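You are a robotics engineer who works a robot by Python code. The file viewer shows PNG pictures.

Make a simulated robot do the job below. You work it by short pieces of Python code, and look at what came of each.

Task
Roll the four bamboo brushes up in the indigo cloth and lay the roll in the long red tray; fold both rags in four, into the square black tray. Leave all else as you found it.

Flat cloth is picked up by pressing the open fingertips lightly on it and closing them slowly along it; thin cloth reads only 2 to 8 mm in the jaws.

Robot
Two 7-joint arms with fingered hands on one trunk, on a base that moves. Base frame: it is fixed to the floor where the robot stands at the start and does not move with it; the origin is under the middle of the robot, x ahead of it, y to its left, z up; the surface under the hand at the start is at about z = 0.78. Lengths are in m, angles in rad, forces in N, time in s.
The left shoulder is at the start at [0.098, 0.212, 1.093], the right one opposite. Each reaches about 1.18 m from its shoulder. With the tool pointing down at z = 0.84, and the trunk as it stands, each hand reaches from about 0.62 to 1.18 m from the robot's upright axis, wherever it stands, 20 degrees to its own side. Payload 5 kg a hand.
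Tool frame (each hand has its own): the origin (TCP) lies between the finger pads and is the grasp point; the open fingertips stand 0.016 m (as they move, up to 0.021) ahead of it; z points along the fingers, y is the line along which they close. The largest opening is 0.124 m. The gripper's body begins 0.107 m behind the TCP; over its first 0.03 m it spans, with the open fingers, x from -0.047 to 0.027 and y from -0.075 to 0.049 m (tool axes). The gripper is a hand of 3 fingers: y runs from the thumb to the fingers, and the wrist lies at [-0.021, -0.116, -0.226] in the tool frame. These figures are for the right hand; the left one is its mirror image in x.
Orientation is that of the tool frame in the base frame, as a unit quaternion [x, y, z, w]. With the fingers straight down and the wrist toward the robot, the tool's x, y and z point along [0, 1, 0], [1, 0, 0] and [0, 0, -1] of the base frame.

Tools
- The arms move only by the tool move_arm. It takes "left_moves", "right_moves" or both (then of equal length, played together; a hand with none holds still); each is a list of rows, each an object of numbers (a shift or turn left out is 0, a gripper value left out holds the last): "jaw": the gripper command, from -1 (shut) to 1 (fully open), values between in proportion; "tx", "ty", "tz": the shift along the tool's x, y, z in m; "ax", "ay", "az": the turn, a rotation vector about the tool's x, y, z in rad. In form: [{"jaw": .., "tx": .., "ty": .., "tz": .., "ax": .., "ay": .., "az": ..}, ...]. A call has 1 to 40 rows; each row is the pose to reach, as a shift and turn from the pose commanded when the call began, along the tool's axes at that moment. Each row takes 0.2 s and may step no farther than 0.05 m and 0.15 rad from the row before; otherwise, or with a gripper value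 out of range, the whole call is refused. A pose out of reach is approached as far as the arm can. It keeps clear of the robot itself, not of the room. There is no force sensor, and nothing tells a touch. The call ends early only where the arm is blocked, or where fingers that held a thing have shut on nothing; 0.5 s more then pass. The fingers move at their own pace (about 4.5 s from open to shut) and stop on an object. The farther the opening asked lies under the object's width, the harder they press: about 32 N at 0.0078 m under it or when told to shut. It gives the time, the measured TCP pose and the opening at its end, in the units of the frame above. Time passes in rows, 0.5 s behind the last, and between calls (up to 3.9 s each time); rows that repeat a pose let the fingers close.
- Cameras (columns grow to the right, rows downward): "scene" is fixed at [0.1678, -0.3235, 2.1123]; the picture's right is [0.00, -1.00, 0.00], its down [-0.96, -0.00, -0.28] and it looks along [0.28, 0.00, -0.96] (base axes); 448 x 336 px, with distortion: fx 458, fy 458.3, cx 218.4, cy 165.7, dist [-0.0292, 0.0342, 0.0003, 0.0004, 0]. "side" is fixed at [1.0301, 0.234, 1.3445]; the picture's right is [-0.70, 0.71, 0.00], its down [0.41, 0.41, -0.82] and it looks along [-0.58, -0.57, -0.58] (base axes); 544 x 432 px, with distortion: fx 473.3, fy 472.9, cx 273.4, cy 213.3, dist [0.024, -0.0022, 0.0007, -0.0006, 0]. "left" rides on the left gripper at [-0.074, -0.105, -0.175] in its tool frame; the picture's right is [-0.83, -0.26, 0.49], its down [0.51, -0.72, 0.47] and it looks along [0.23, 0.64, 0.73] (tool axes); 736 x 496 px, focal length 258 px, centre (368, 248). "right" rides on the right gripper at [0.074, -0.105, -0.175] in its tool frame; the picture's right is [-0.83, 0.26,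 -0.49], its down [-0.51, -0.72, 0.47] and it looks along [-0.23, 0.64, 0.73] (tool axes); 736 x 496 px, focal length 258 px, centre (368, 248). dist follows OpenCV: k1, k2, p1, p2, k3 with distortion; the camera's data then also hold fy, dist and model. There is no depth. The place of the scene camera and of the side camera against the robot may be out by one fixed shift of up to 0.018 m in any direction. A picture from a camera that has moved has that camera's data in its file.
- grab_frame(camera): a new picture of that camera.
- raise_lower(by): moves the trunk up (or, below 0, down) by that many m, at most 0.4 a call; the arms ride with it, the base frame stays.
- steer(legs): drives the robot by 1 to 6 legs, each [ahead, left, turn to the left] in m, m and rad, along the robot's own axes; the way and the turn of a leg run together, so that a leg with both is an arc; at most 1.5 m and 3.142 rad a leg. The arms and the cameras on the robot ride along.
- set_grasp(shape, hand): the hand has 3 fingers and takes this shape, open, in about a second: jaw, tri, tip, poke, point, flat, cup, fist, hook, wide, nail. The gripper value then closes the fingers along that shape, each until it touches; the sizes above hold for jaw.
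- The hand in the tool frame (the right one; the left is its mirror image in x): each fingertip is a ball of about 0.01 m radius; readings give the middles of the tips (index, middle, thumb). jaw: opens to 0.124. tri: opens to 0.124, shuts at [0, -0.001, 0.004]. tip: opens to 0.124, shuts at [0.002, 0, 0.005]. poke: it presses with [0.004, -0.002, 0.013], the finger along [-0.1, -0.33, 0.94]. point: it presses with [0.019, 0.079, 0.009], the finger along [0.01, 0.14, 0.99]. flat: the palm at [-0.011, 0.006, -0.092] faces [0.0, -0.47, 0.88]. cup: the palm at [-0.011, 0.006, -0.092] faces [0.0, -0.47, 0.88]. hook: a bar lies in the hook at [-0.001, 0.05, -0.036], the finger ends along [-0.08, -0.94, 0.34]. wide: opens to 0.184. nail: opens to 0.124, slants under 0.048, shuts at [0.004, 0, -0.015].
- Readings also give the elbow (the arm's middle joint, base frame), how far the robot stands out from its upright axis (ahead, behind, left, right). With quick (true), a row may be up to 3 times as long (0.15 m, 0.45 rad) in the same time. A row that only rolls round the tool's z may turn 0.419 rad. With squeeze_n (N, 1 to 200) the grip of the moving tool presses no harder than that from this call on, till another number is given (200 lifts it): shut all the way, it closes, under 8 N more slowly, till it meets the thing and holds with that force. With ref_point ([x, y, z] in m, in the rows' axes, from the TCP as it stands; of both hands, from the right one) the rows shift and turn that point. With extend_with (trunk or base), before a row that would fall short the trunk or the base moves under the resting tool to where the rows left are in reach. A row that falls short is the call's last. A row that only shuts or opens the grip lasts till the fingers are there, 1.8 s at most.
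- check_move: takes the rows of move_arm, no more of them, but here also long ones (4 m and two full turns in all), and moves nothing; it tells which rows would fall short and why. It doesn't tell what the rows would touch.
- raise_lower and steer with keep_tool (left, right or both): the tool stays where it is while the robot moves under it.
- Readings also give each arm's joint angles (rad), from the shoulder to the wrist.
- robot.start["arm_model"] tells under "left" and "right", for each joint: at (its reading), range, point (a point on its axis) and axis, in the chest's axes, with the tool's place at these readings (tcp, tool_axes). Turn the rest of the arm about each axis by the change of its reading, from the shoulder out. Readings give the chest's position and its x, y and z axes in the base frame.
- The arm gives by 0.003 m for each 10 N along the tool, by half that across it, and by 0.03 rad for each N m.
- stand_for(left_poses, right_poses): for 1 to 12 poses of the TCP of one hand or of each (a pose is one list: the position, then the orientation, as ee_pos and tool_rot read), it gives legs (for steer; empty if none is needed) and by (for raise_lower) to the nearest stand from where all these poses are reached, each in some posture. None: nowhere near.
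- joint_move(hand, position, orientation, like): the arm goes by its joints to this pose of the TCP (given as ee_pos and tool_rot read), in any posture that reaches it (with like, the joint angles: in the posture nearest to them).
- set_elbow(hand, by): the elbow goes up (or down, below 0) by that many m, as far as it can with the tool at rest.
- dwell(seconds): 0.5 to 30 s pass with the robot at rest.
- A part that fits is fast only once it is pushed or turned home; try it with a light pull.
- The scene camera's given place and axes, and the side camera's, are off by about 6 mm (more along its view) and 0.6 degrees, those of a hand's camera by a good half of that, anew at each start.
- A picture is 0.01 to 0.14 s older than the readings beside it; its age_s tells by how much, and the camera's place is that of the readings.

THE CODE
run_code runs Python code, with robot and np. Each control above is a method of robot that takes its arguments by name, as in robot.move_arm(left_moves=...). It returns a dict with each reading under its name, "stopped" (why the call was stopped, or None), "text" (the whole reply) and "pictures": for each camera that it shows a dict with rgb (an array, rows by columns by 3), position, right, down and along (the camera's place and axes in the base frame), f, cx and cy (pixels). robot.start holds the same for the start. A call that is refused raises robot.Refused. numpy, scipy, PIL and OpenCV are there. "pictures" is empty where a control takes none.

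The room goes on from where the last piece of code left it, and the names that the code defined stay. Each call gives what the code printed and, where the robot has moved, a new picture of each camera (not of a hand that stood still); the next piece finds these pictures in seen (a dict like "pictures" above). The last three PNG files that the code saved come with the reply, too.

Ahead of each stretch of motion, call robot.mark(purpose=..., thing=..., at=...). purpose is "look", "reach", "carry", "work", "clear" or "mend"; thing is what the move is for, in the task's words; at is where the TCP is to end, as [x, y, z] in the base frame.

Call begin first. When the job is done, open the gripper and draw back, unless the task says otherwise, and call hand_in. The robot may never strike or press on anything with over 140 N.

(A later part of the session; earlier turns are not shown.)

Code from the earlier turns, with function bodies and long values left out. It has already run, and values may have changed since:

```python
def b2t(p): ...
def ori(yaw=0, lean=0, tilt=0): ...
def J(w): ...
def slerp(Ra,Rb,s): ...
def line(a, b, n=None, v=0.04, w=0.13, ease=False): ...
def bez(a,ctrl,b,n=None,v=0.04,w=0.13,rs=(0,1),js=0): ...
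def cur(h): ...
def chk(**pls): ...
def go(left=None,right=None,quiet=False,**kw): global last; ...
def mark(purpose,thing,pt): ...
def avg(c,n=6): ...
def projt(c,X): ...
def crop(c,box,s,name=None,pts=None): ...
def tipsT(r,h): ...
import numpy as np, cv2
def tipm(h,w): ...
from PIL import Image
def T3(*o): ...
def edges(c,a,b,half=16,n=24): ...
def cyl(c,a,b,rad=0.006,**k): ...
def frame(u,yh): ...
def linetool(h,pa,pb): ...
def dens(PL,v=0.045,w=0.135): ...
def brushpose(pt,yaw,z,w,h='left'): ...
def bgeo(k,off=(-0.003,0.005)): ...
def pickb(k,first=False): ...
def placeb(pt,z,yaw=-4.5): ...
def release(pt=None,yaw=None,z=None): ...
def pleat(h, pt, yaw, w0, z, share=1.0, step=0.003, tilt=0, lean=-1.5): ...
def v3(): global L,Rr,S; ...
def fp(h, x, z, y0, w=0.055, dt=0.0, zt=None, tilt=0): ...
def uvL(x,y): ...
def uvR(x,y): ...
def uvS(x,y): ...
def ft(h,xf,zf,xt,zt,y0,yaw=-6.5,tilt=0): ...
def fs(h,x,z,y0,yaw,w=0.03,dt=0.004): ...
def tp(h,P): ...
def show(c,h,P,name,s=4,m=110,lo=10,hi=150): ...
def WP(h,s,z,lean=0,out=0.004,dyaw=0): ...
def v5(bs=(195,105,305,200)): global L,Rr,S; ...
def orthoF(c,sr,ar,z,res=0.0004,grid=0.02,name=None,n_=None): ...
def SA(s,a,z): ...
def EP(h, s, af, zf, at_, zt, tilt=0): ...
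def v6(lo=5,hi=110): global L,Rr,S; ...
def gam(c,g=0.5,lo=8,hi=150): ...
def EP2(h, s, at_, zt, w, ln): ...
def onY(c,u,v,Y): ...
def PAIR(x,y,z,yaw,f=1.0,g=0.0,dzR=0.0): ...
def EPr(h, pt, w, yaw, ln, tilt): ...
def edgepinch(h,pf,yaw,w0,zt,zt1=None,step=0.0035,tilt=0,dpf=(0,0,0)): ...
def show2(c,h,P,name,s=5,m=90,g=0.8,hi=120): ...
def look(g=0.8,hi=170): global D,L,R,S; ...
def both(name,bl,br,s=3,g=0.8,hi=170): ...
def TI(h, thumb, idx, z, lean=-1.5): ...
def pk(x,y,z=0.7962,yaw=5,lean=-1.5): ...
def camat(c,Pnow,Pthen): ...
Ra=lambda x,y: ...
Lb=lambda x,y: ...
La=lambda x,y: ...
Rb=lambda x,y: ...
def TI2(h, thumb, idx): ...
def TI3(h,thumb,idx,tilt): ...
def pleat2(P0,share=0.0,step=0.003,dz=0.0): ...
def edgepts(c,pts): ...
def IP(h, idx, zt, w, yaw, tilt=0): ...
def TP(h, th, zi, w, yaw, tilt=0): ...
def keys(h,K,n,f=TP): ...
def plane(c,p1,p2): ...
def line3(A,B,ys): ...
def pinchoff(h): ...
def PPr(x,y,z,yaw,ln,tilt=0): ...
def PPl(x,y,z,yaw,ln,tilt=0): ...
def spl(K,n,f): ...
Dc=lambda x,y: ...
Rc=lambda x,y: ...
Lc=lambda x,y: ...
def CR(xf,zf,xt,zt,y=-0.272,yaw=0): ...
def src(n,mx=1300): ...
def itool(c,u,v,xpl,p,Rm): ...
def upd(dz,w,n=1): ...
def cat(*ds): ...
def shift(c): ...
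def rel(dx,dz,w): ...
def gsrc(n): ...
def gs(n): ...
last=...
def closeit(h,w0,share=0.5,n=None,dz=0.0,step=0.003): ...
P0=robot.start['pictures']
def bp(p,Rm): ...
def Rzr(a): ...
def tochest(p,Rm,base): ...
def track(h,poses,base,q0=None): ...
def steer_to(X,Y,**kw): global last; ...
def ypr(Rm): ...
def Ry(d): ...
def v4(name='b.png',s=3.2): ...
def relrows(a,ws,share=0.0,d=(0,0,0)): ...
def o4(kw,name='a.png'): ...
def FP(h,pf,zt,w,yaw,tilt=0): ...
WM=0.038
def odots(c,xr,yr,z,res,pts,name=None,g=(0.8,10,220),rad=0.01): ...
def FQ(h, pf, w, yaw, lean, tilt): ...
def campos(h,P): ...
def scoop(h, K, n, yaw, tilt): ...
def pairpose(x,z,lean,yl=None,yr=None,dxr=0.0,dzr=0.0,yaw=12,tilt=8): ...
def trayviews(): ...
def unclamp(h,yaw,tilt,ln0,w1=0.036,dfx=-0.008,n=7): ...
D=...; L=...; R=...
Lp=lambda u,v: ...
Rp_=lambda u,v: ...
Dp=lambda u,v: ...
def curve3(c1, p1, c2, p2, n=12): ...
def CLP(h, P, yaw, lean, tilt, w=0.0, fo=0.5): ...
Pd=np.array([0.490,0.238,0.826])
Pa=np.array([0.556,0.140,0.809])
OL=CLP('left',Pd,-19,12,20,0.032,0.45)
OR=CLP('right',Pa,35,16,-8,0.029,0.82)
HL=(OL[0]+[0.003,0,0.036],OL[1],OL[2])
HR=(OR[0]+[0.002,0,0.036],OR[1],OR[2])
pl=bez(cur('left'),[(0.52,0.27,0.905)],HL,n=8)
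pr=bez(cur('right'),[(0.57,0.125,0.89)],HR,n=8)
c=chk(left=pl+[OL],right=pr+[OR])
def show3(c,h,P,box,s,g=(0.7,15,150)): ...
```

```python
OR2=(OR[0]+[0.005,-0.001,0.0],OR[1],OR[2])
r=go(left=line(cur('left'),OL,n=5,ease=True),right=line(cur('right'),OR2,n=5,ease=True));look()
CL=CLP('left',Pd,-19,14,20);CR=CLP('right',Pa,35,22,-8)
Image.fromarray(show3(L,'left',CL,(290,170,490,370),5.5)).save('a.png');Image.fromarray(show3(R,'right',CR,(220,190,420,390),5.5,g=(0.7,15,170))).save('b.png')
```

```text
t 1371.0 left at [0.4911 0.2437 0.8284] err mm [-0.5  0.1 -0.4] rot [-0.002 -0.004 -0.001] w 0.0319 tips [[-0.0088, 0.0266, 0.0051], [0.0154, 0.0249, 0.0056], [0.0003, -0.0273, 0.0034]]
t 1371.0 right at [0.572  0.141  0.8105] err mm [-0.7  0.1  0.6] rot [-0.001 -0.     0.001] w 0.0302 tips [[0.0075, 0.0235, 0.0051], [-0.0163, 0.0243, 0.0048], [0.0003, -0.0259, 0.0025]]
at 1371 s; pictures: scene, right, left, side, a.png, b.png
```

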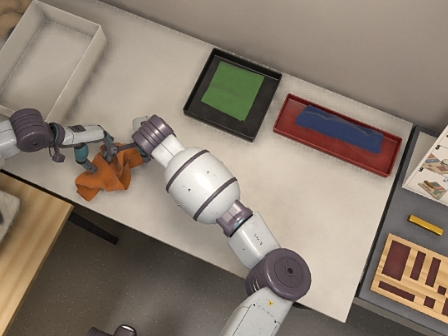

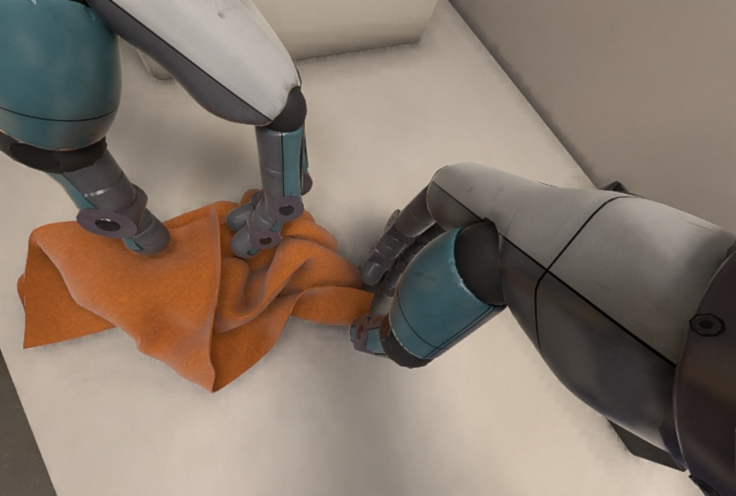

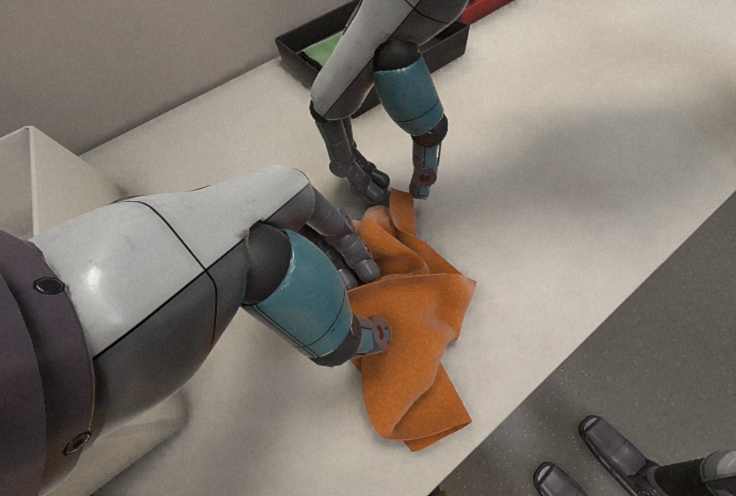

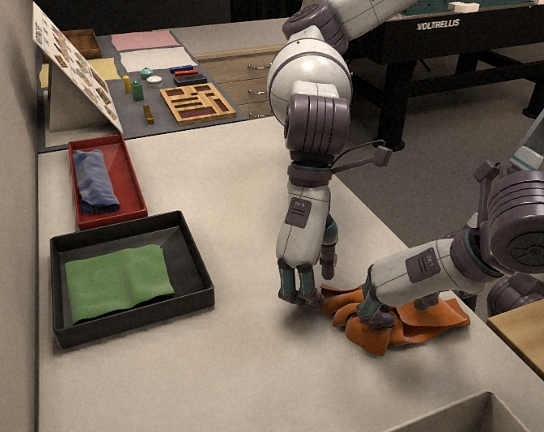

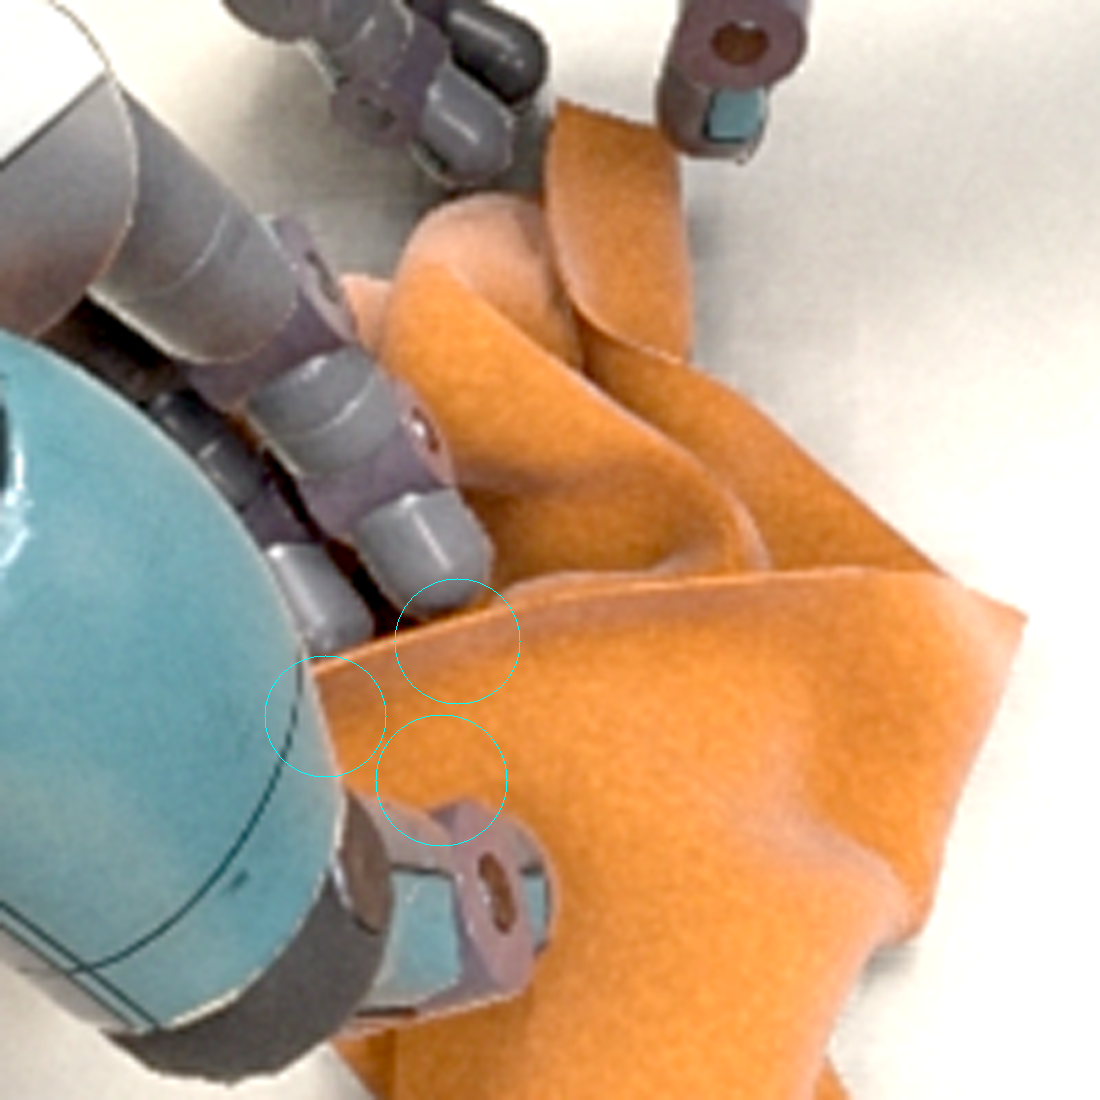

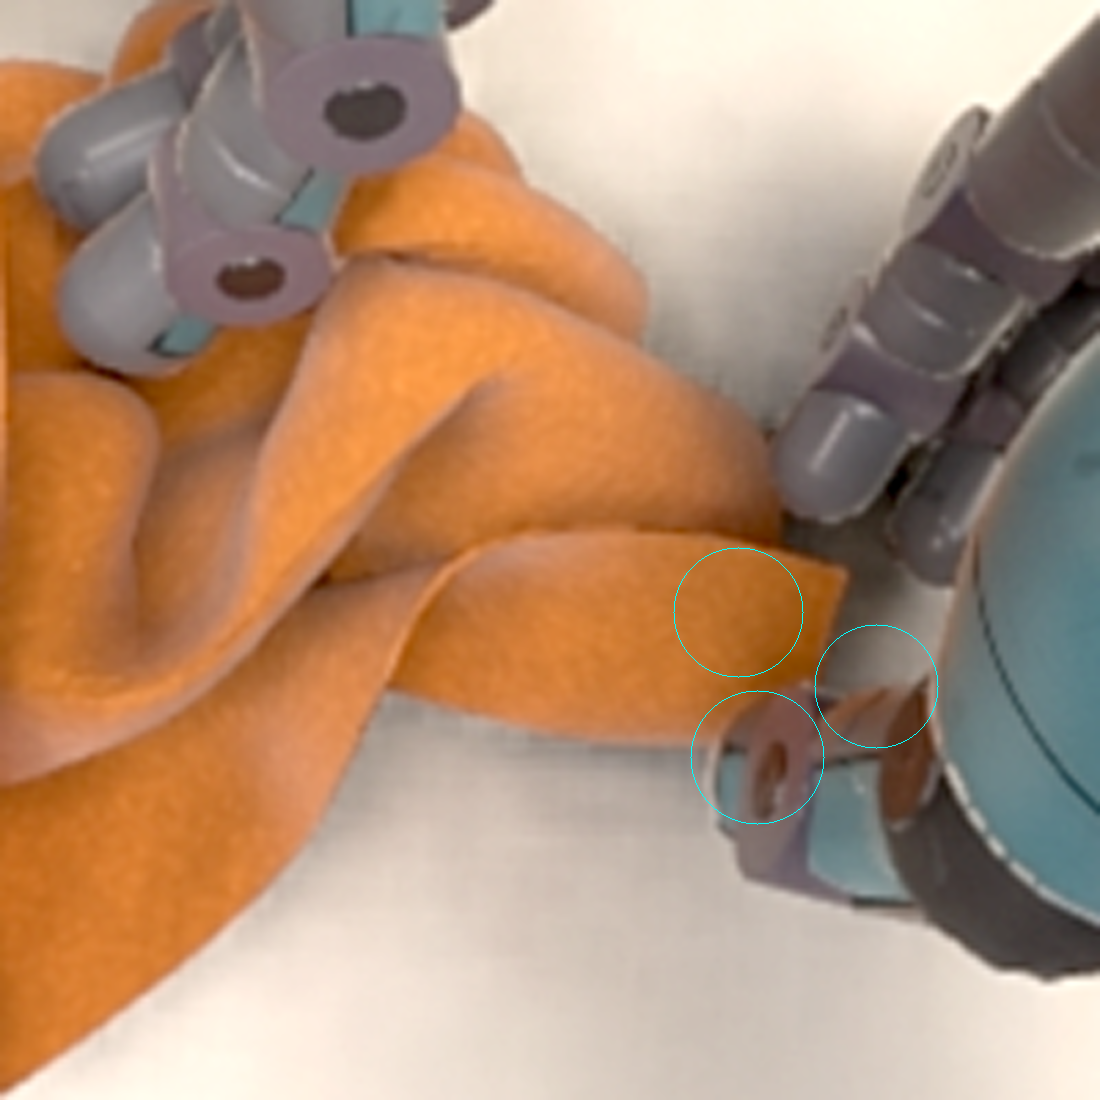

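```python
print('d now',T3((L,290+305/5.5,170+668/5.5),(R,219.5,203)),'a now',T3((L,290+560/5.5,170+100/5.5),(R,220+848/5.5,190+570/5.5)))
print(tipsT(last,'left'),tipsT(last,'right'))
def closeto(h,P1,w0,n,wend=0.0):
    a=cur(h);out=[]
    for i in range(1,n+1):
        u=i/n;w=w0+(wend-w0)*u;out.append((a[0]*(1-u)+P1[0]*u,slerp(a[1],P1[1],u),J(w) if w>1e-6 else -1))
    return out
CL=CLP('left',Pd+[0.001,-0.001,-0.002],-19,14,20);CR=CLP('right',Pa+[0.001,0,-0.001],35,22,-8)
pl=closeto('left',CL,0.032,8)+[CL];pr=closeto('right',CR,0.029,8)+[CR]
mark('work','orange rag, pinch two corners',CR[0])
r=go(left=pl,right=pr,squeeze_n=20);look()
crop(gam(L,0.7,15,150),(320,160,480,350),5.5,'a.png');crop(gam(R,0.7,15,170),(170,180,420,360),5.5,'b.png');
```

```text
d now (array([0.5057, 0.2528, 0.8371]), [0.0016, 0.0016]) a now (array([0.5776, 0.1457, 0.8131]), [0.0007, 0.0007])
[[0.5121 0.2258 0.8212]
 [0.5162 0.2483 0.813 ]
 [0.4649 0.2518 0.8307]] [[0.5849 0.16   0.8002]
 [0.5984 0.1407 0.7971]
 [0.5507 0.1269 0.8153]]
t 1373.2 left at [0.4935 0.2419 0.8261] err mm [-0.7 -0.1 -0.3] rot [ 0.     0.    -0.002] w 0.0 tips [[-0.0089, 0.007, 0.0058], [0.0146, 0.0043, 0.0062], [0.0002, -0.0098, 0.0047]]
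t 1373.2 right at [0.5613 0.1366 0.8121] err mm [-0.4 -0.5  0.8] rot [0.002 0.    0.002] w 0.0 tips [[0.0071, 0.0078, 0.0065], [-0.0158, 0.0037, 0.0055], [-0.0003, -0.0095, 0.0038]]
at 1374 s; pictures: scene, right, left, side, a.png, b.png
```

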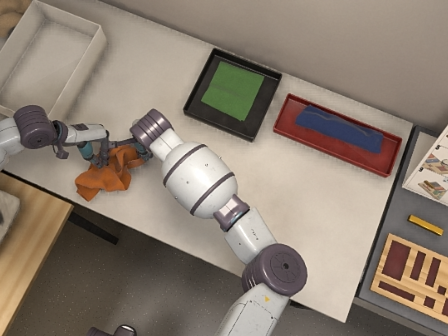

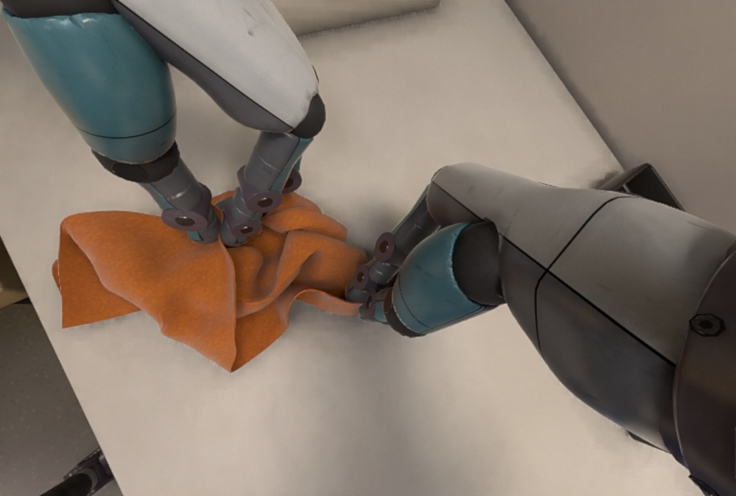

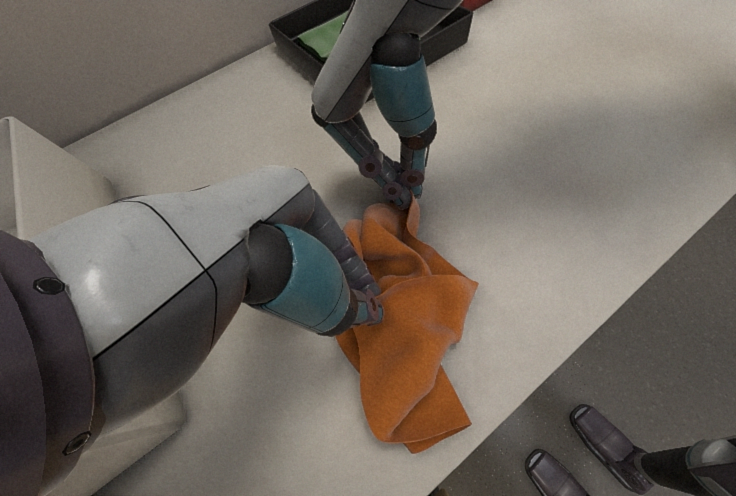

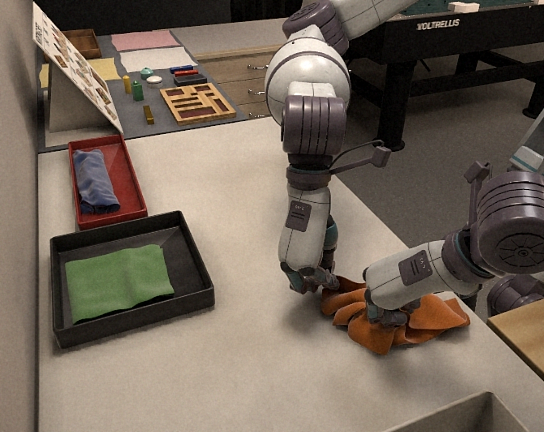

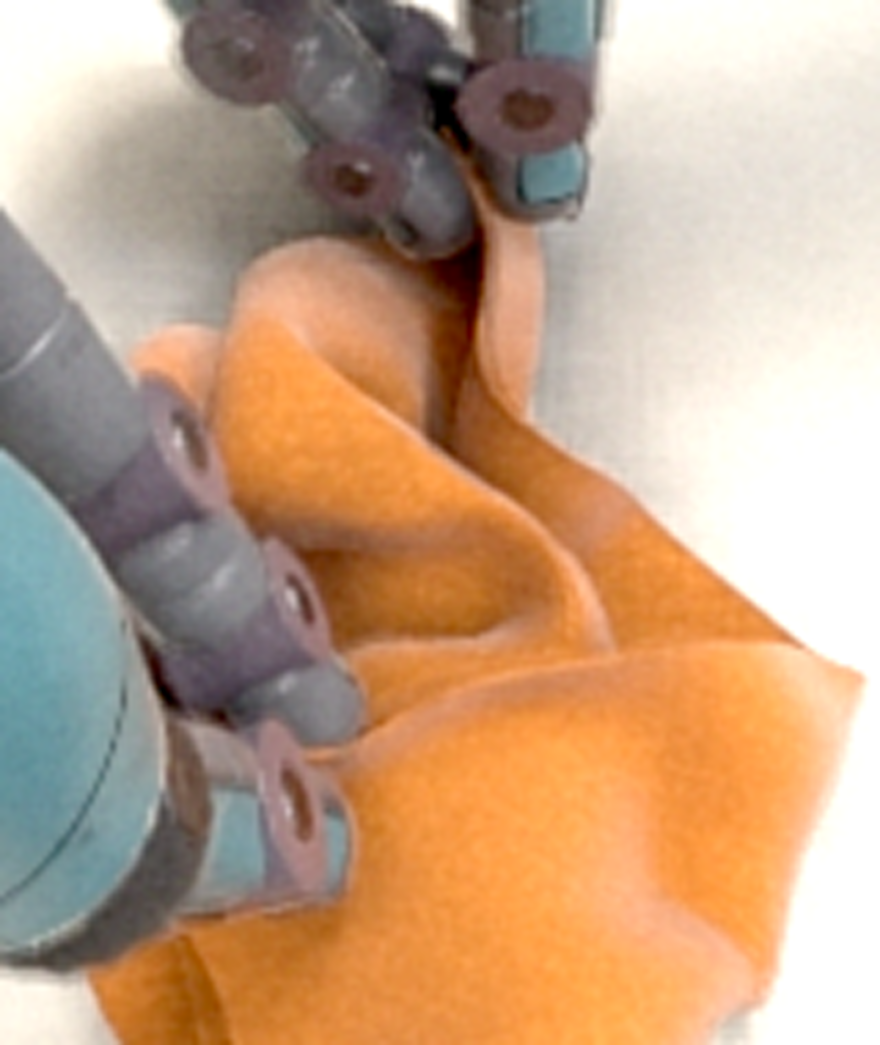

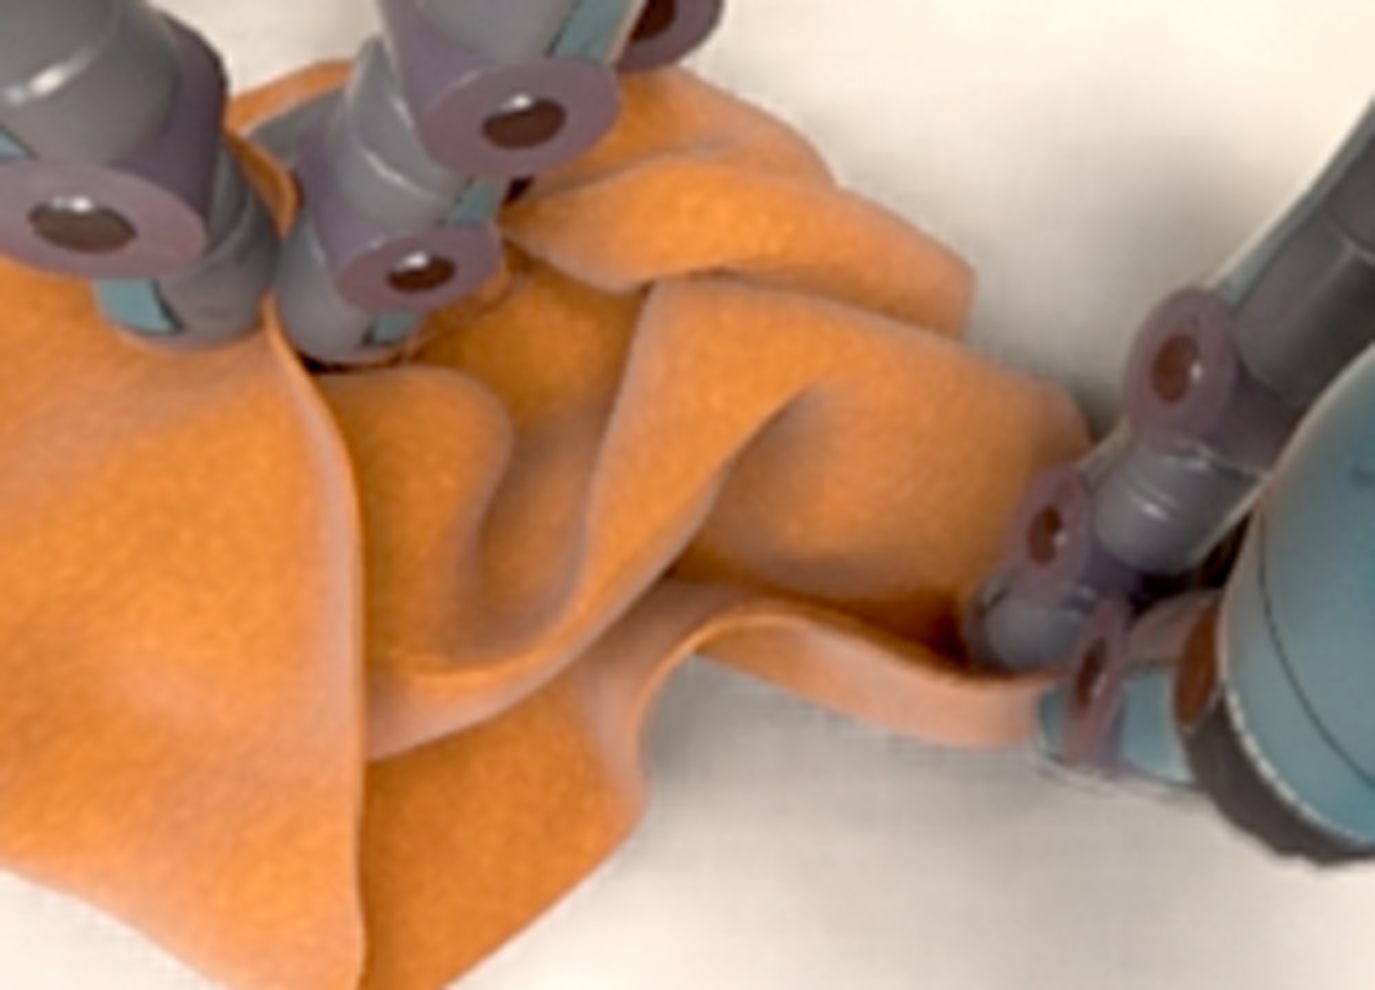

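```python
aL,aR=cur('left'),cur('right')
bL=(np.array([0.70,0.255,1.143]),ori(-8,-3,8),-1);bR=(np.array([0.70,0.02,1.14]),ori(8,-3,-8),-1)
pl=bez(aL,[aL[0]+[0.0,0.015,0.10],(0.53,0.30,1.08),(0.62,0.28,1.135)],bL,n=17);pr=bez(aR,[aR[0]+[-0.005,-0.025,0.10],(0.55,0.065,1.08),(0.63,0.045,1.135)],bR,n=17)
print([round(np.linalg.norm(a[0]-b[0]),3) for a,b in zip(pl,pr)])
c=chk(left=pl,right=pr)
if 'every row' in c['text']:
    mark('carry','orange rag',bR[0])
    r=go(left=pl,right=pr);look()
```

```text
[np.float64(0.13), np.float64(0.136), np.float64(0.144), np.float64(0.152), np.float64(0.161), np.float64(0.171), np.float64(0.181), np.float64(0.191), np.float64(0.201), np.float64(0.211), np.float64(0.218), np.float64(0.225), np.float64(0.229), np.float64(0.232), np.float64(0.234), np.float64(0.234), np.float64(0.235)]
CHECK every row is in reach
left fingertips at the last pose, as now bent (base frame): [[0.747, -0.055, 1.138], [0.754, -0.038, 1.136], [0.736, -0.043, 1.137]]
right fingertips at the last pose, as now bent (base frame): [[0.652, -0.251, 1.138], [0.647, -0.277, 1.134], [0.644, -0.263, 1.137]]
t 1378.2 left at [0.6997 0.2541 1.1426] err mm [-0.3 -0.9 -0.4] rot [ 0.002  0.003 -0.001] w 0.0 tips [[-0.0039, 0.0065, 0.0057], [0.0153, 0.004, 0.0044], [-0.0001, -0.0094, 0.0057]]
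t 1378.2 right at [0.6996 0.0201 1.1406] err mm [-0.4  0.1  0.6] rot [ 0.002  0.001 -0.002] w 0.0 tips [[0.0093, 0.0016, 0.0047], [-0.0143, 0.0026, 0.0052], [-0.0026, -0.0041, 0.0029]]
at 1381 s; pictures: scene, right, left, side
```

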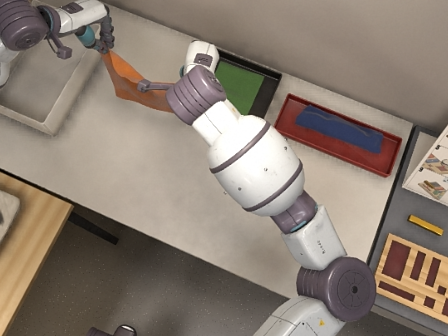

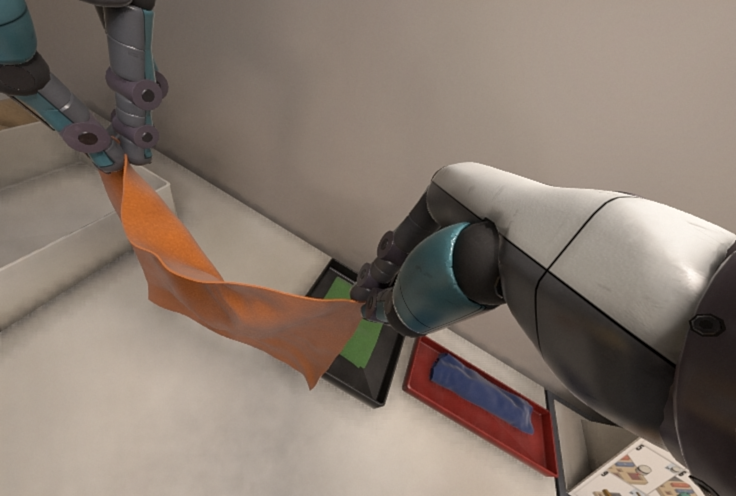

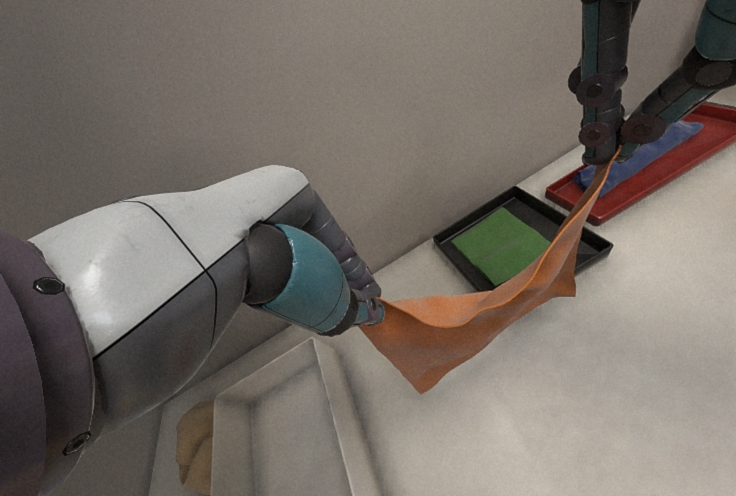

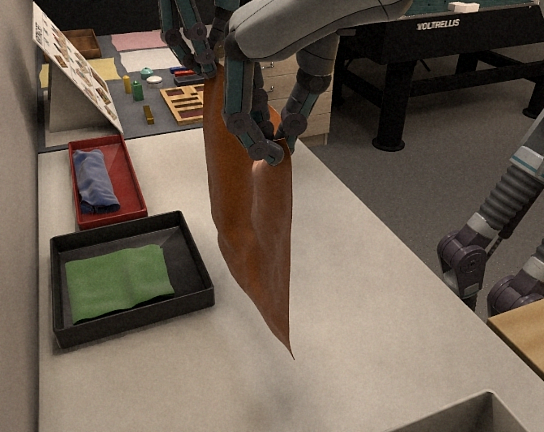

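```python
a=crop(gam(L,0.7,10,130),(565,105,665,205),7);b=crop(gam(R,0.7,10,150),(80,115,180,215),7)
c_=crop(gam(R,0.7,10,150),(310,255,410,355),7);d=crop(gam(L,0.7,10,130),(330,255,430,355),7)
Image.fromarray(np.vstack([np.hstack([a,b]),np.hstack([c_,d])])).save('a.png')
BLc=T3((L,421,394),(D,296,360));BRc=T3((R,311,390),(L,576,296));print(BLc,BRc)
print('sag',T3((R,205,283),(L,480,316)))
```

```text
(array([0.6853, 0.2884, 0.8558]), [0.0015, 0.0015]) (array([ 0.6912, -0.0028,  0.8532]), [0.0018, 0.0018])
sag (array([0.6799, 0.169 , 1.0369]), [0.0012, 0.0012])
at 1381 s; pictures: a.png
```

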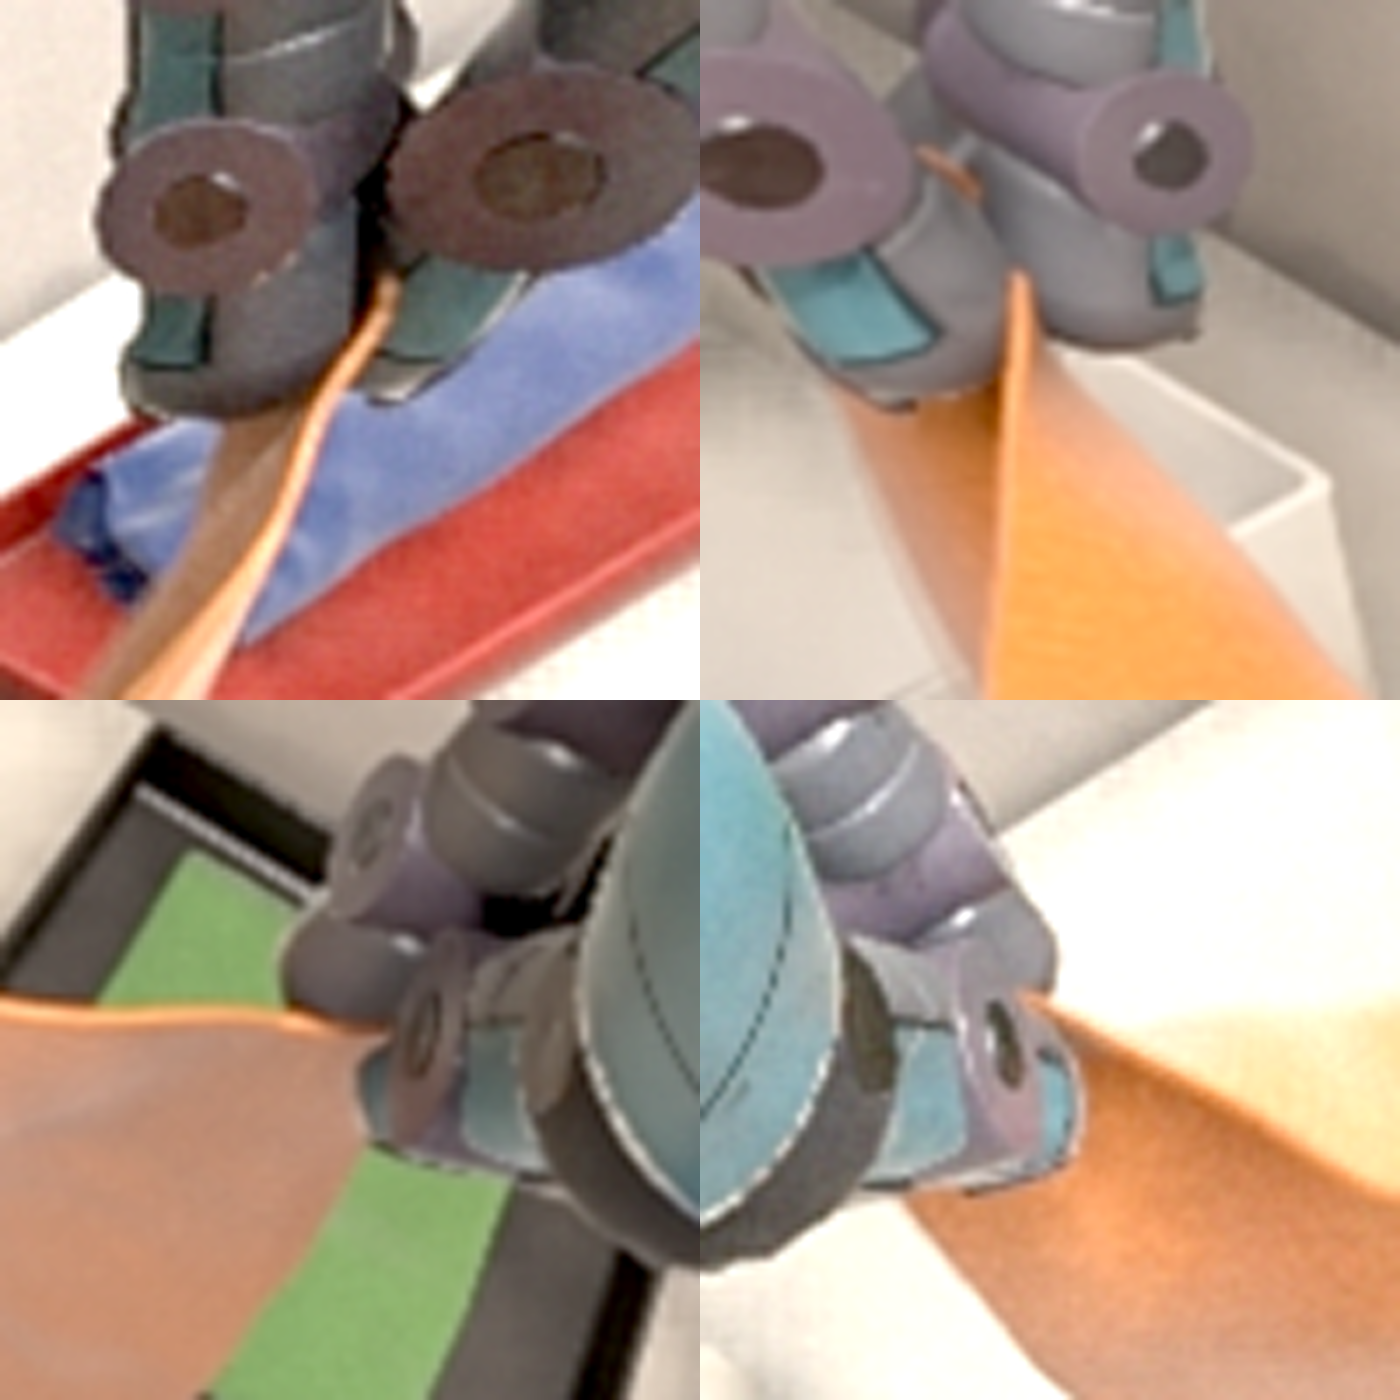

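```python
mark('carry','orange rag',(0.60,-0.26,1.14))
r=steer_to(-0.20,-0.30)
c0=(cur('left')[0]+cur('right')[0])/2;print(c0,r['left_fingertips'],r['right_fingertips'])
yc=-0.31
K=[(0.607,-0.155,1.140),(0.628,-0.18,1.139),(0.657,-0.212,1.136),(0.688,-0.245,1.131),(0.716,-0.277,1.123),(0.737,-0.30,1.110),(0.745,yc,1.092),(0.733,yc,1.069),(0.705,yc,1.045),(0.67,yc,1.022),(0.635,yc,0.998),(0.60,yc,0.972),(0.565,yc,0.944),(0.53,yc,0.916),(0.495,yc,0.887),(0.463,yc,0.86),(0.435,yc,0.836),(0.412,yc,0.818),(0.396,yc,0.808),(0.388,yc,0.805)]
pl=[];pr=[]
for i,(x,y,z) in enumerate(K):
    d=0.235+0.015*min(1,i/6)+0.014*np.clip((i-8)/10,0,1);ln=-3-25*np.clip((i-7)/10,0,1)
    pl.append((np.array([x,y+d/2,z+0.003]),ori(-8,ln,6),-1));pr.append((np.array([x,y-d/2,z]),ori(8,ln,-6),-1))
c=chk(left=pl,right=pr)
if 'every row' in c['text'] and abs(c0[1]+0.14)<0.02:
    mark('work','orange rag, lay it flat',pr[-1][0])
    r=go(**dens(dict(left=pl,right=pr)));look()
    kw=dict(xr=(0.33,0.73),yr=(-0.52,-0.1),z=0.782,res=0.0006,grid=0.02);o4(kw)
```

```text
base None [-0.1993 -0.2981  0.    ] -0.409
left [ 0.5969 -0.0157  1.1421]
right [ 0.5981 -0.2502  1.14  ]
[ 0.5975 -0.1329  1.141 ] [[-0.0039, 0.0065, 0.0057], [0.0153, 0.004, 0.0044], [-0.0001, -0.0094, 0.0057]] [[0.0093, 0.0016, 0.0047], [-0.0143, 0.0026, 0.0052], [-0.0026, -0.0041, 0.0029]]
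CHECK every row is in reach
left fingertips at the last pose, as now bent (base frame): [[0.288, -0.328, 0.807], [0.296, -0.311, 0.805], [0.278, -0.317, 0.8]]
right fingertips at the last pose, as now bent (base frame): [[0.183, -0.552, 0.802], [0.179, -0.577, 0.801], [0.174, -0.563, 0.8]]
t 1389.3 left at [ 0.3874 -0.1789  0.8085] err mm [-0.6 -0.9  0.5] rot [ 0.001 -0.001  0.   ] w 0.0 tips [[-0.0038, 0.0062, 0.0051], [0.0153, 0.004, 0.0044], [-0.0001, -0.0094, 0.0057]]
t 1389.3 right at [ 0.3876 -0.443   0.805 ] err mm [-0.4 -1.   0. ] rot [-0.    -0.004 -0.004] w 0.0 tips [[0.0093, 0.0016, 0.0047], [-0.0143, 0.0026, 0.0052], [-0.0026, -0.0041, 0.0029]]
at 1389 s; pictures: scene, right, left, side, a.png
```

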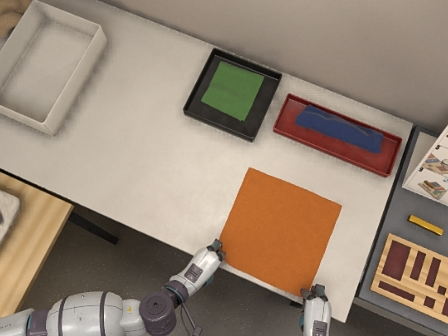

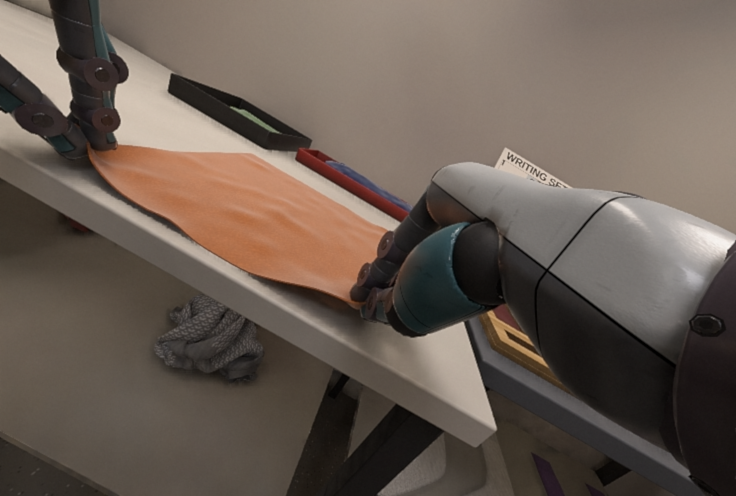

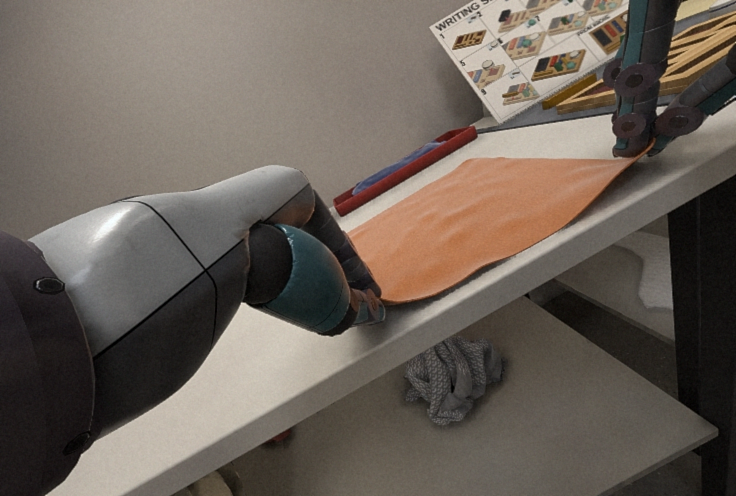

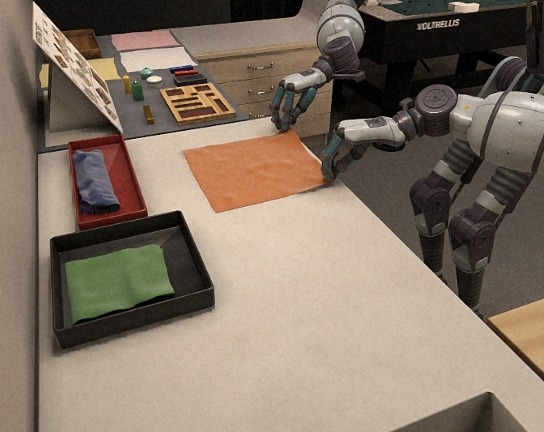

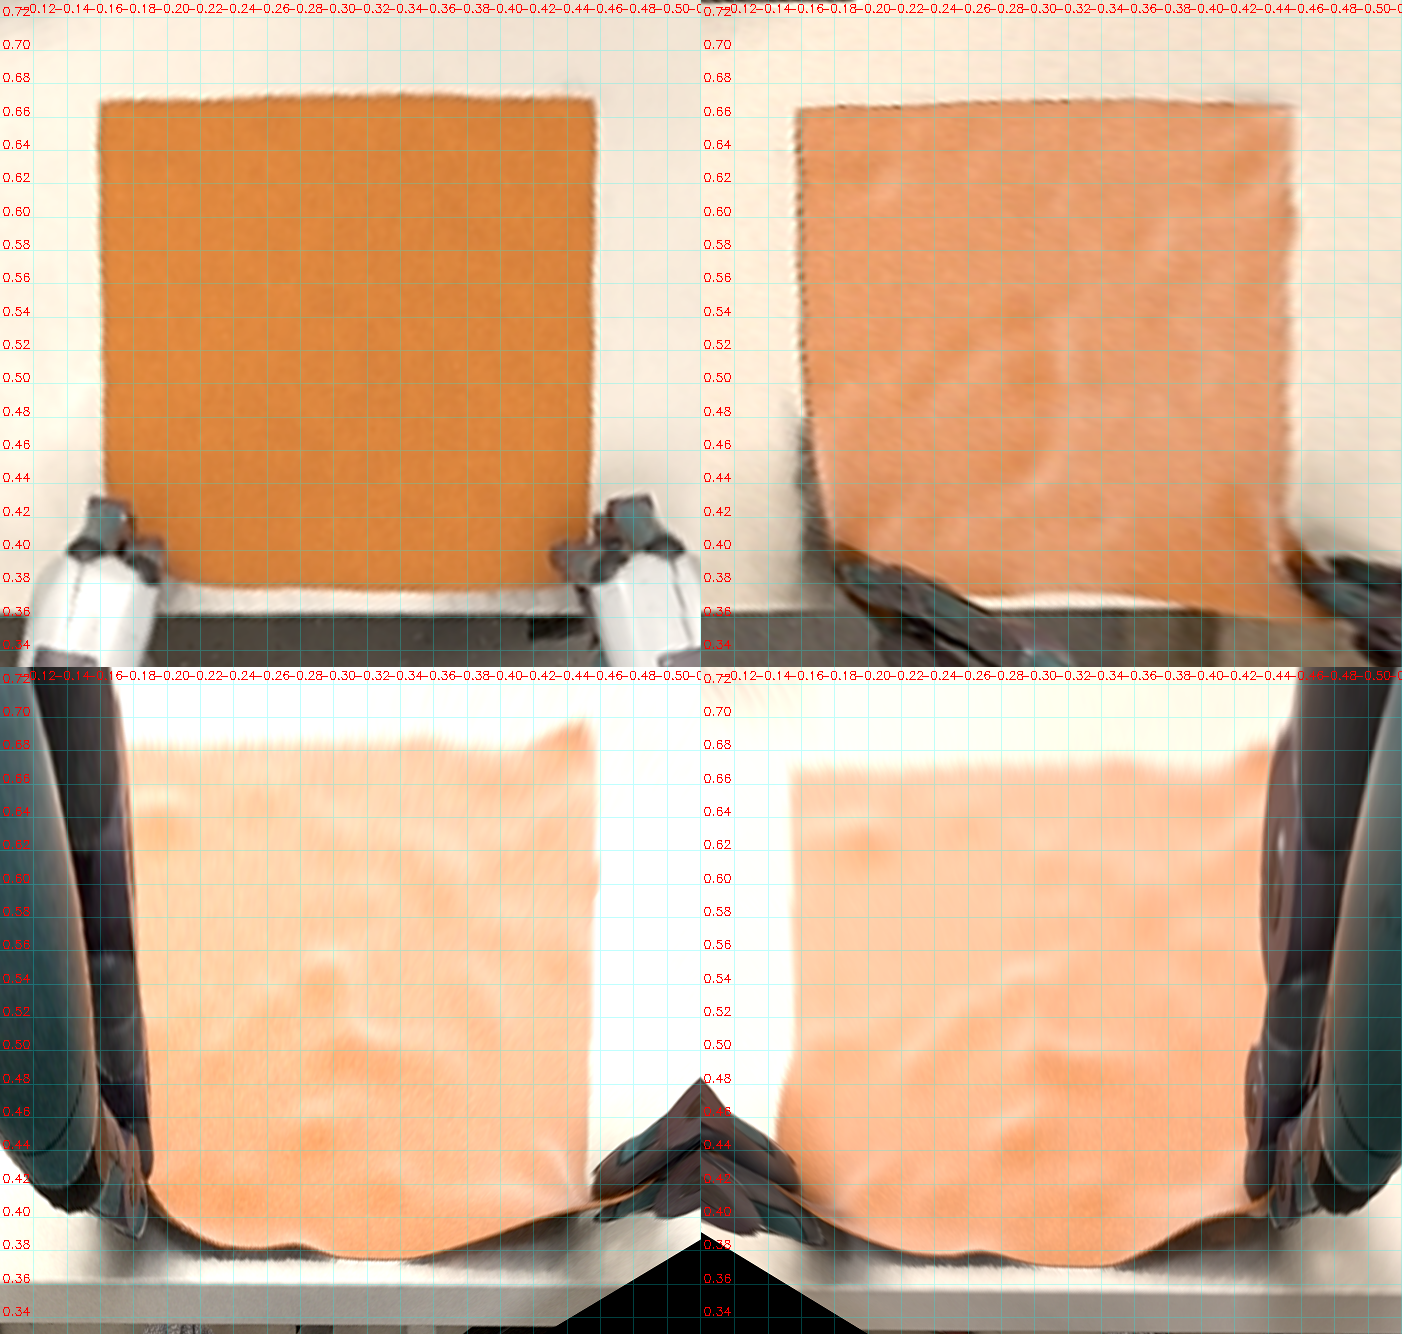

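```python
pl=unclamp('left',-8,6,-28,w1=0.03,dfx=-0.004,n=5);pr=unclamp('right',8,-6,-28,w1=0.03,dfx=-0.004,n=5)
for q in(pl,pr):
    e=q[-1];q+=[(e[0]+[-0.001,0,0.010],e[1],e[2]),(e[0]+[0,0,0.026],e[1],e[2])]
HL=(np.array([0.397,-0.306,0.818]),ori(-90,-1.0,0),J(WM));HR=(np.array([0.641,-0.303,0.816]),ori(90,-1.0,0),J(WM))
mark('clear','orange rag',pr[-1][0])
r=go(**dens(dict(left=pl,right=pr)),quiet=True)
pr=bez(cur('right'),[cur('right')[0]+[0.03,0,0.06],(0.60,-0.38,0.885),HR[0]+[0,0,0.04]],HR,n=19,rs=(0.0,0.92))
pl=bez(cur('left'),[cur('left')[0]+[0.0,0.0,0.05],(0.39,-0.22,0.885),HL[0]+[0,0,0.04]],HL,n=19,rs=(0,0.9))
print([round(np.linalg.norm(campos('left',a)-campos('right',b)),3) for a,b in zip(pl,pr)])
c=chk(left=pl,right=pr)
if 'every row' in c['text']:
    mark('reach','orange rag, middle line',HR[0])
    r=go(left=pl,right=pr);look();S=avg('scene',8)
    TL,TR=tipsT(last,'left'),tipsT(last,'right');print(TL,TR)
    a=odots(S,(0.60,0.72),(-0.48,-0.14),0.782,0.00025,TR);b=odots(S,(0.34,0.46),(-0.48,-0.14),0.782,0.00025,TL)
    Image.fromarray(np.vstack([a,b])).save('a.png')
    a=odots(R,(0.60,0.72),(-0.48,-0.14),0.781,0.00025,TR,g=(0.8,10,200));b=odots(L,(0.34,0.46),(-0.48,-0.14),0.781,0.00025,TL,g=(0.8,10,160))
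    Image.fromarray(np.vstack([a,b])).save('b.png')
```

```text
[np.float64(0.211), np.float64(0.223), np.float64(0.236), np.float64(0.248), np.float64(0.258), np.float64(0.268), np.float64(0.277), np.float64(0.287), np.float64(0.295), np.float64(0.303), np.float64(0.31), np.float64(0.316), np.float64(0.32), np.float64(0.323), np.float64(0.325), np.float64(0.326), np.float64(0.327), np.float64(0.325), np.float64(0.324)]
CHECK every row is in reach
left fingertips at the last pose, as now bent (base frame): [[0.222, -0.46, 0.815], [0.244, -0.469, 0.814], [0.25, -0.417, 0.815]]
right fingertips at the last pose, as now bent (base frame): [[0.468, -0.51, 0.812], [0.49, -0.519, 0.812], [0.455, -0.558, 0.813]]
t 1395.7 left at [ 0.396  -0.308   0.8184] err mm [-1.  -2.   0.4] rot [-0.005  0.001  0.002] w 0.0378 tips [[-0.0086, 0.0293, 0.0042], [0.0147, 0.0276, 0.0048], [-0.0003, -0.0303, 0.0023]]
t 1395.7 right at [ 0.641  -0.3042  0.8169] err mm [-0.  -1.2  0.9] rot [ 0.003 -0.002  0.002] w 0.0373 tips [[0.0075, 0.0281, 0.0047], [-0.0151, 0.0286, 0.0054], [0.0002, -0.0293, 0.0035]]
[[ 0.3875 -0.3375  0.8149]
 [ 0.4108 -0.3357  0.8142]
 [ 0.3957 -0.2778  0.8154]] [[ 0.6334 -0.276   0.8128]
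 [ 0.656  -0.2755  0.8121]
 [ 0.6409 -0.3334  0.8128]]
at 1396 s; pictures: scene, right, left, side, a.png, b.png
```

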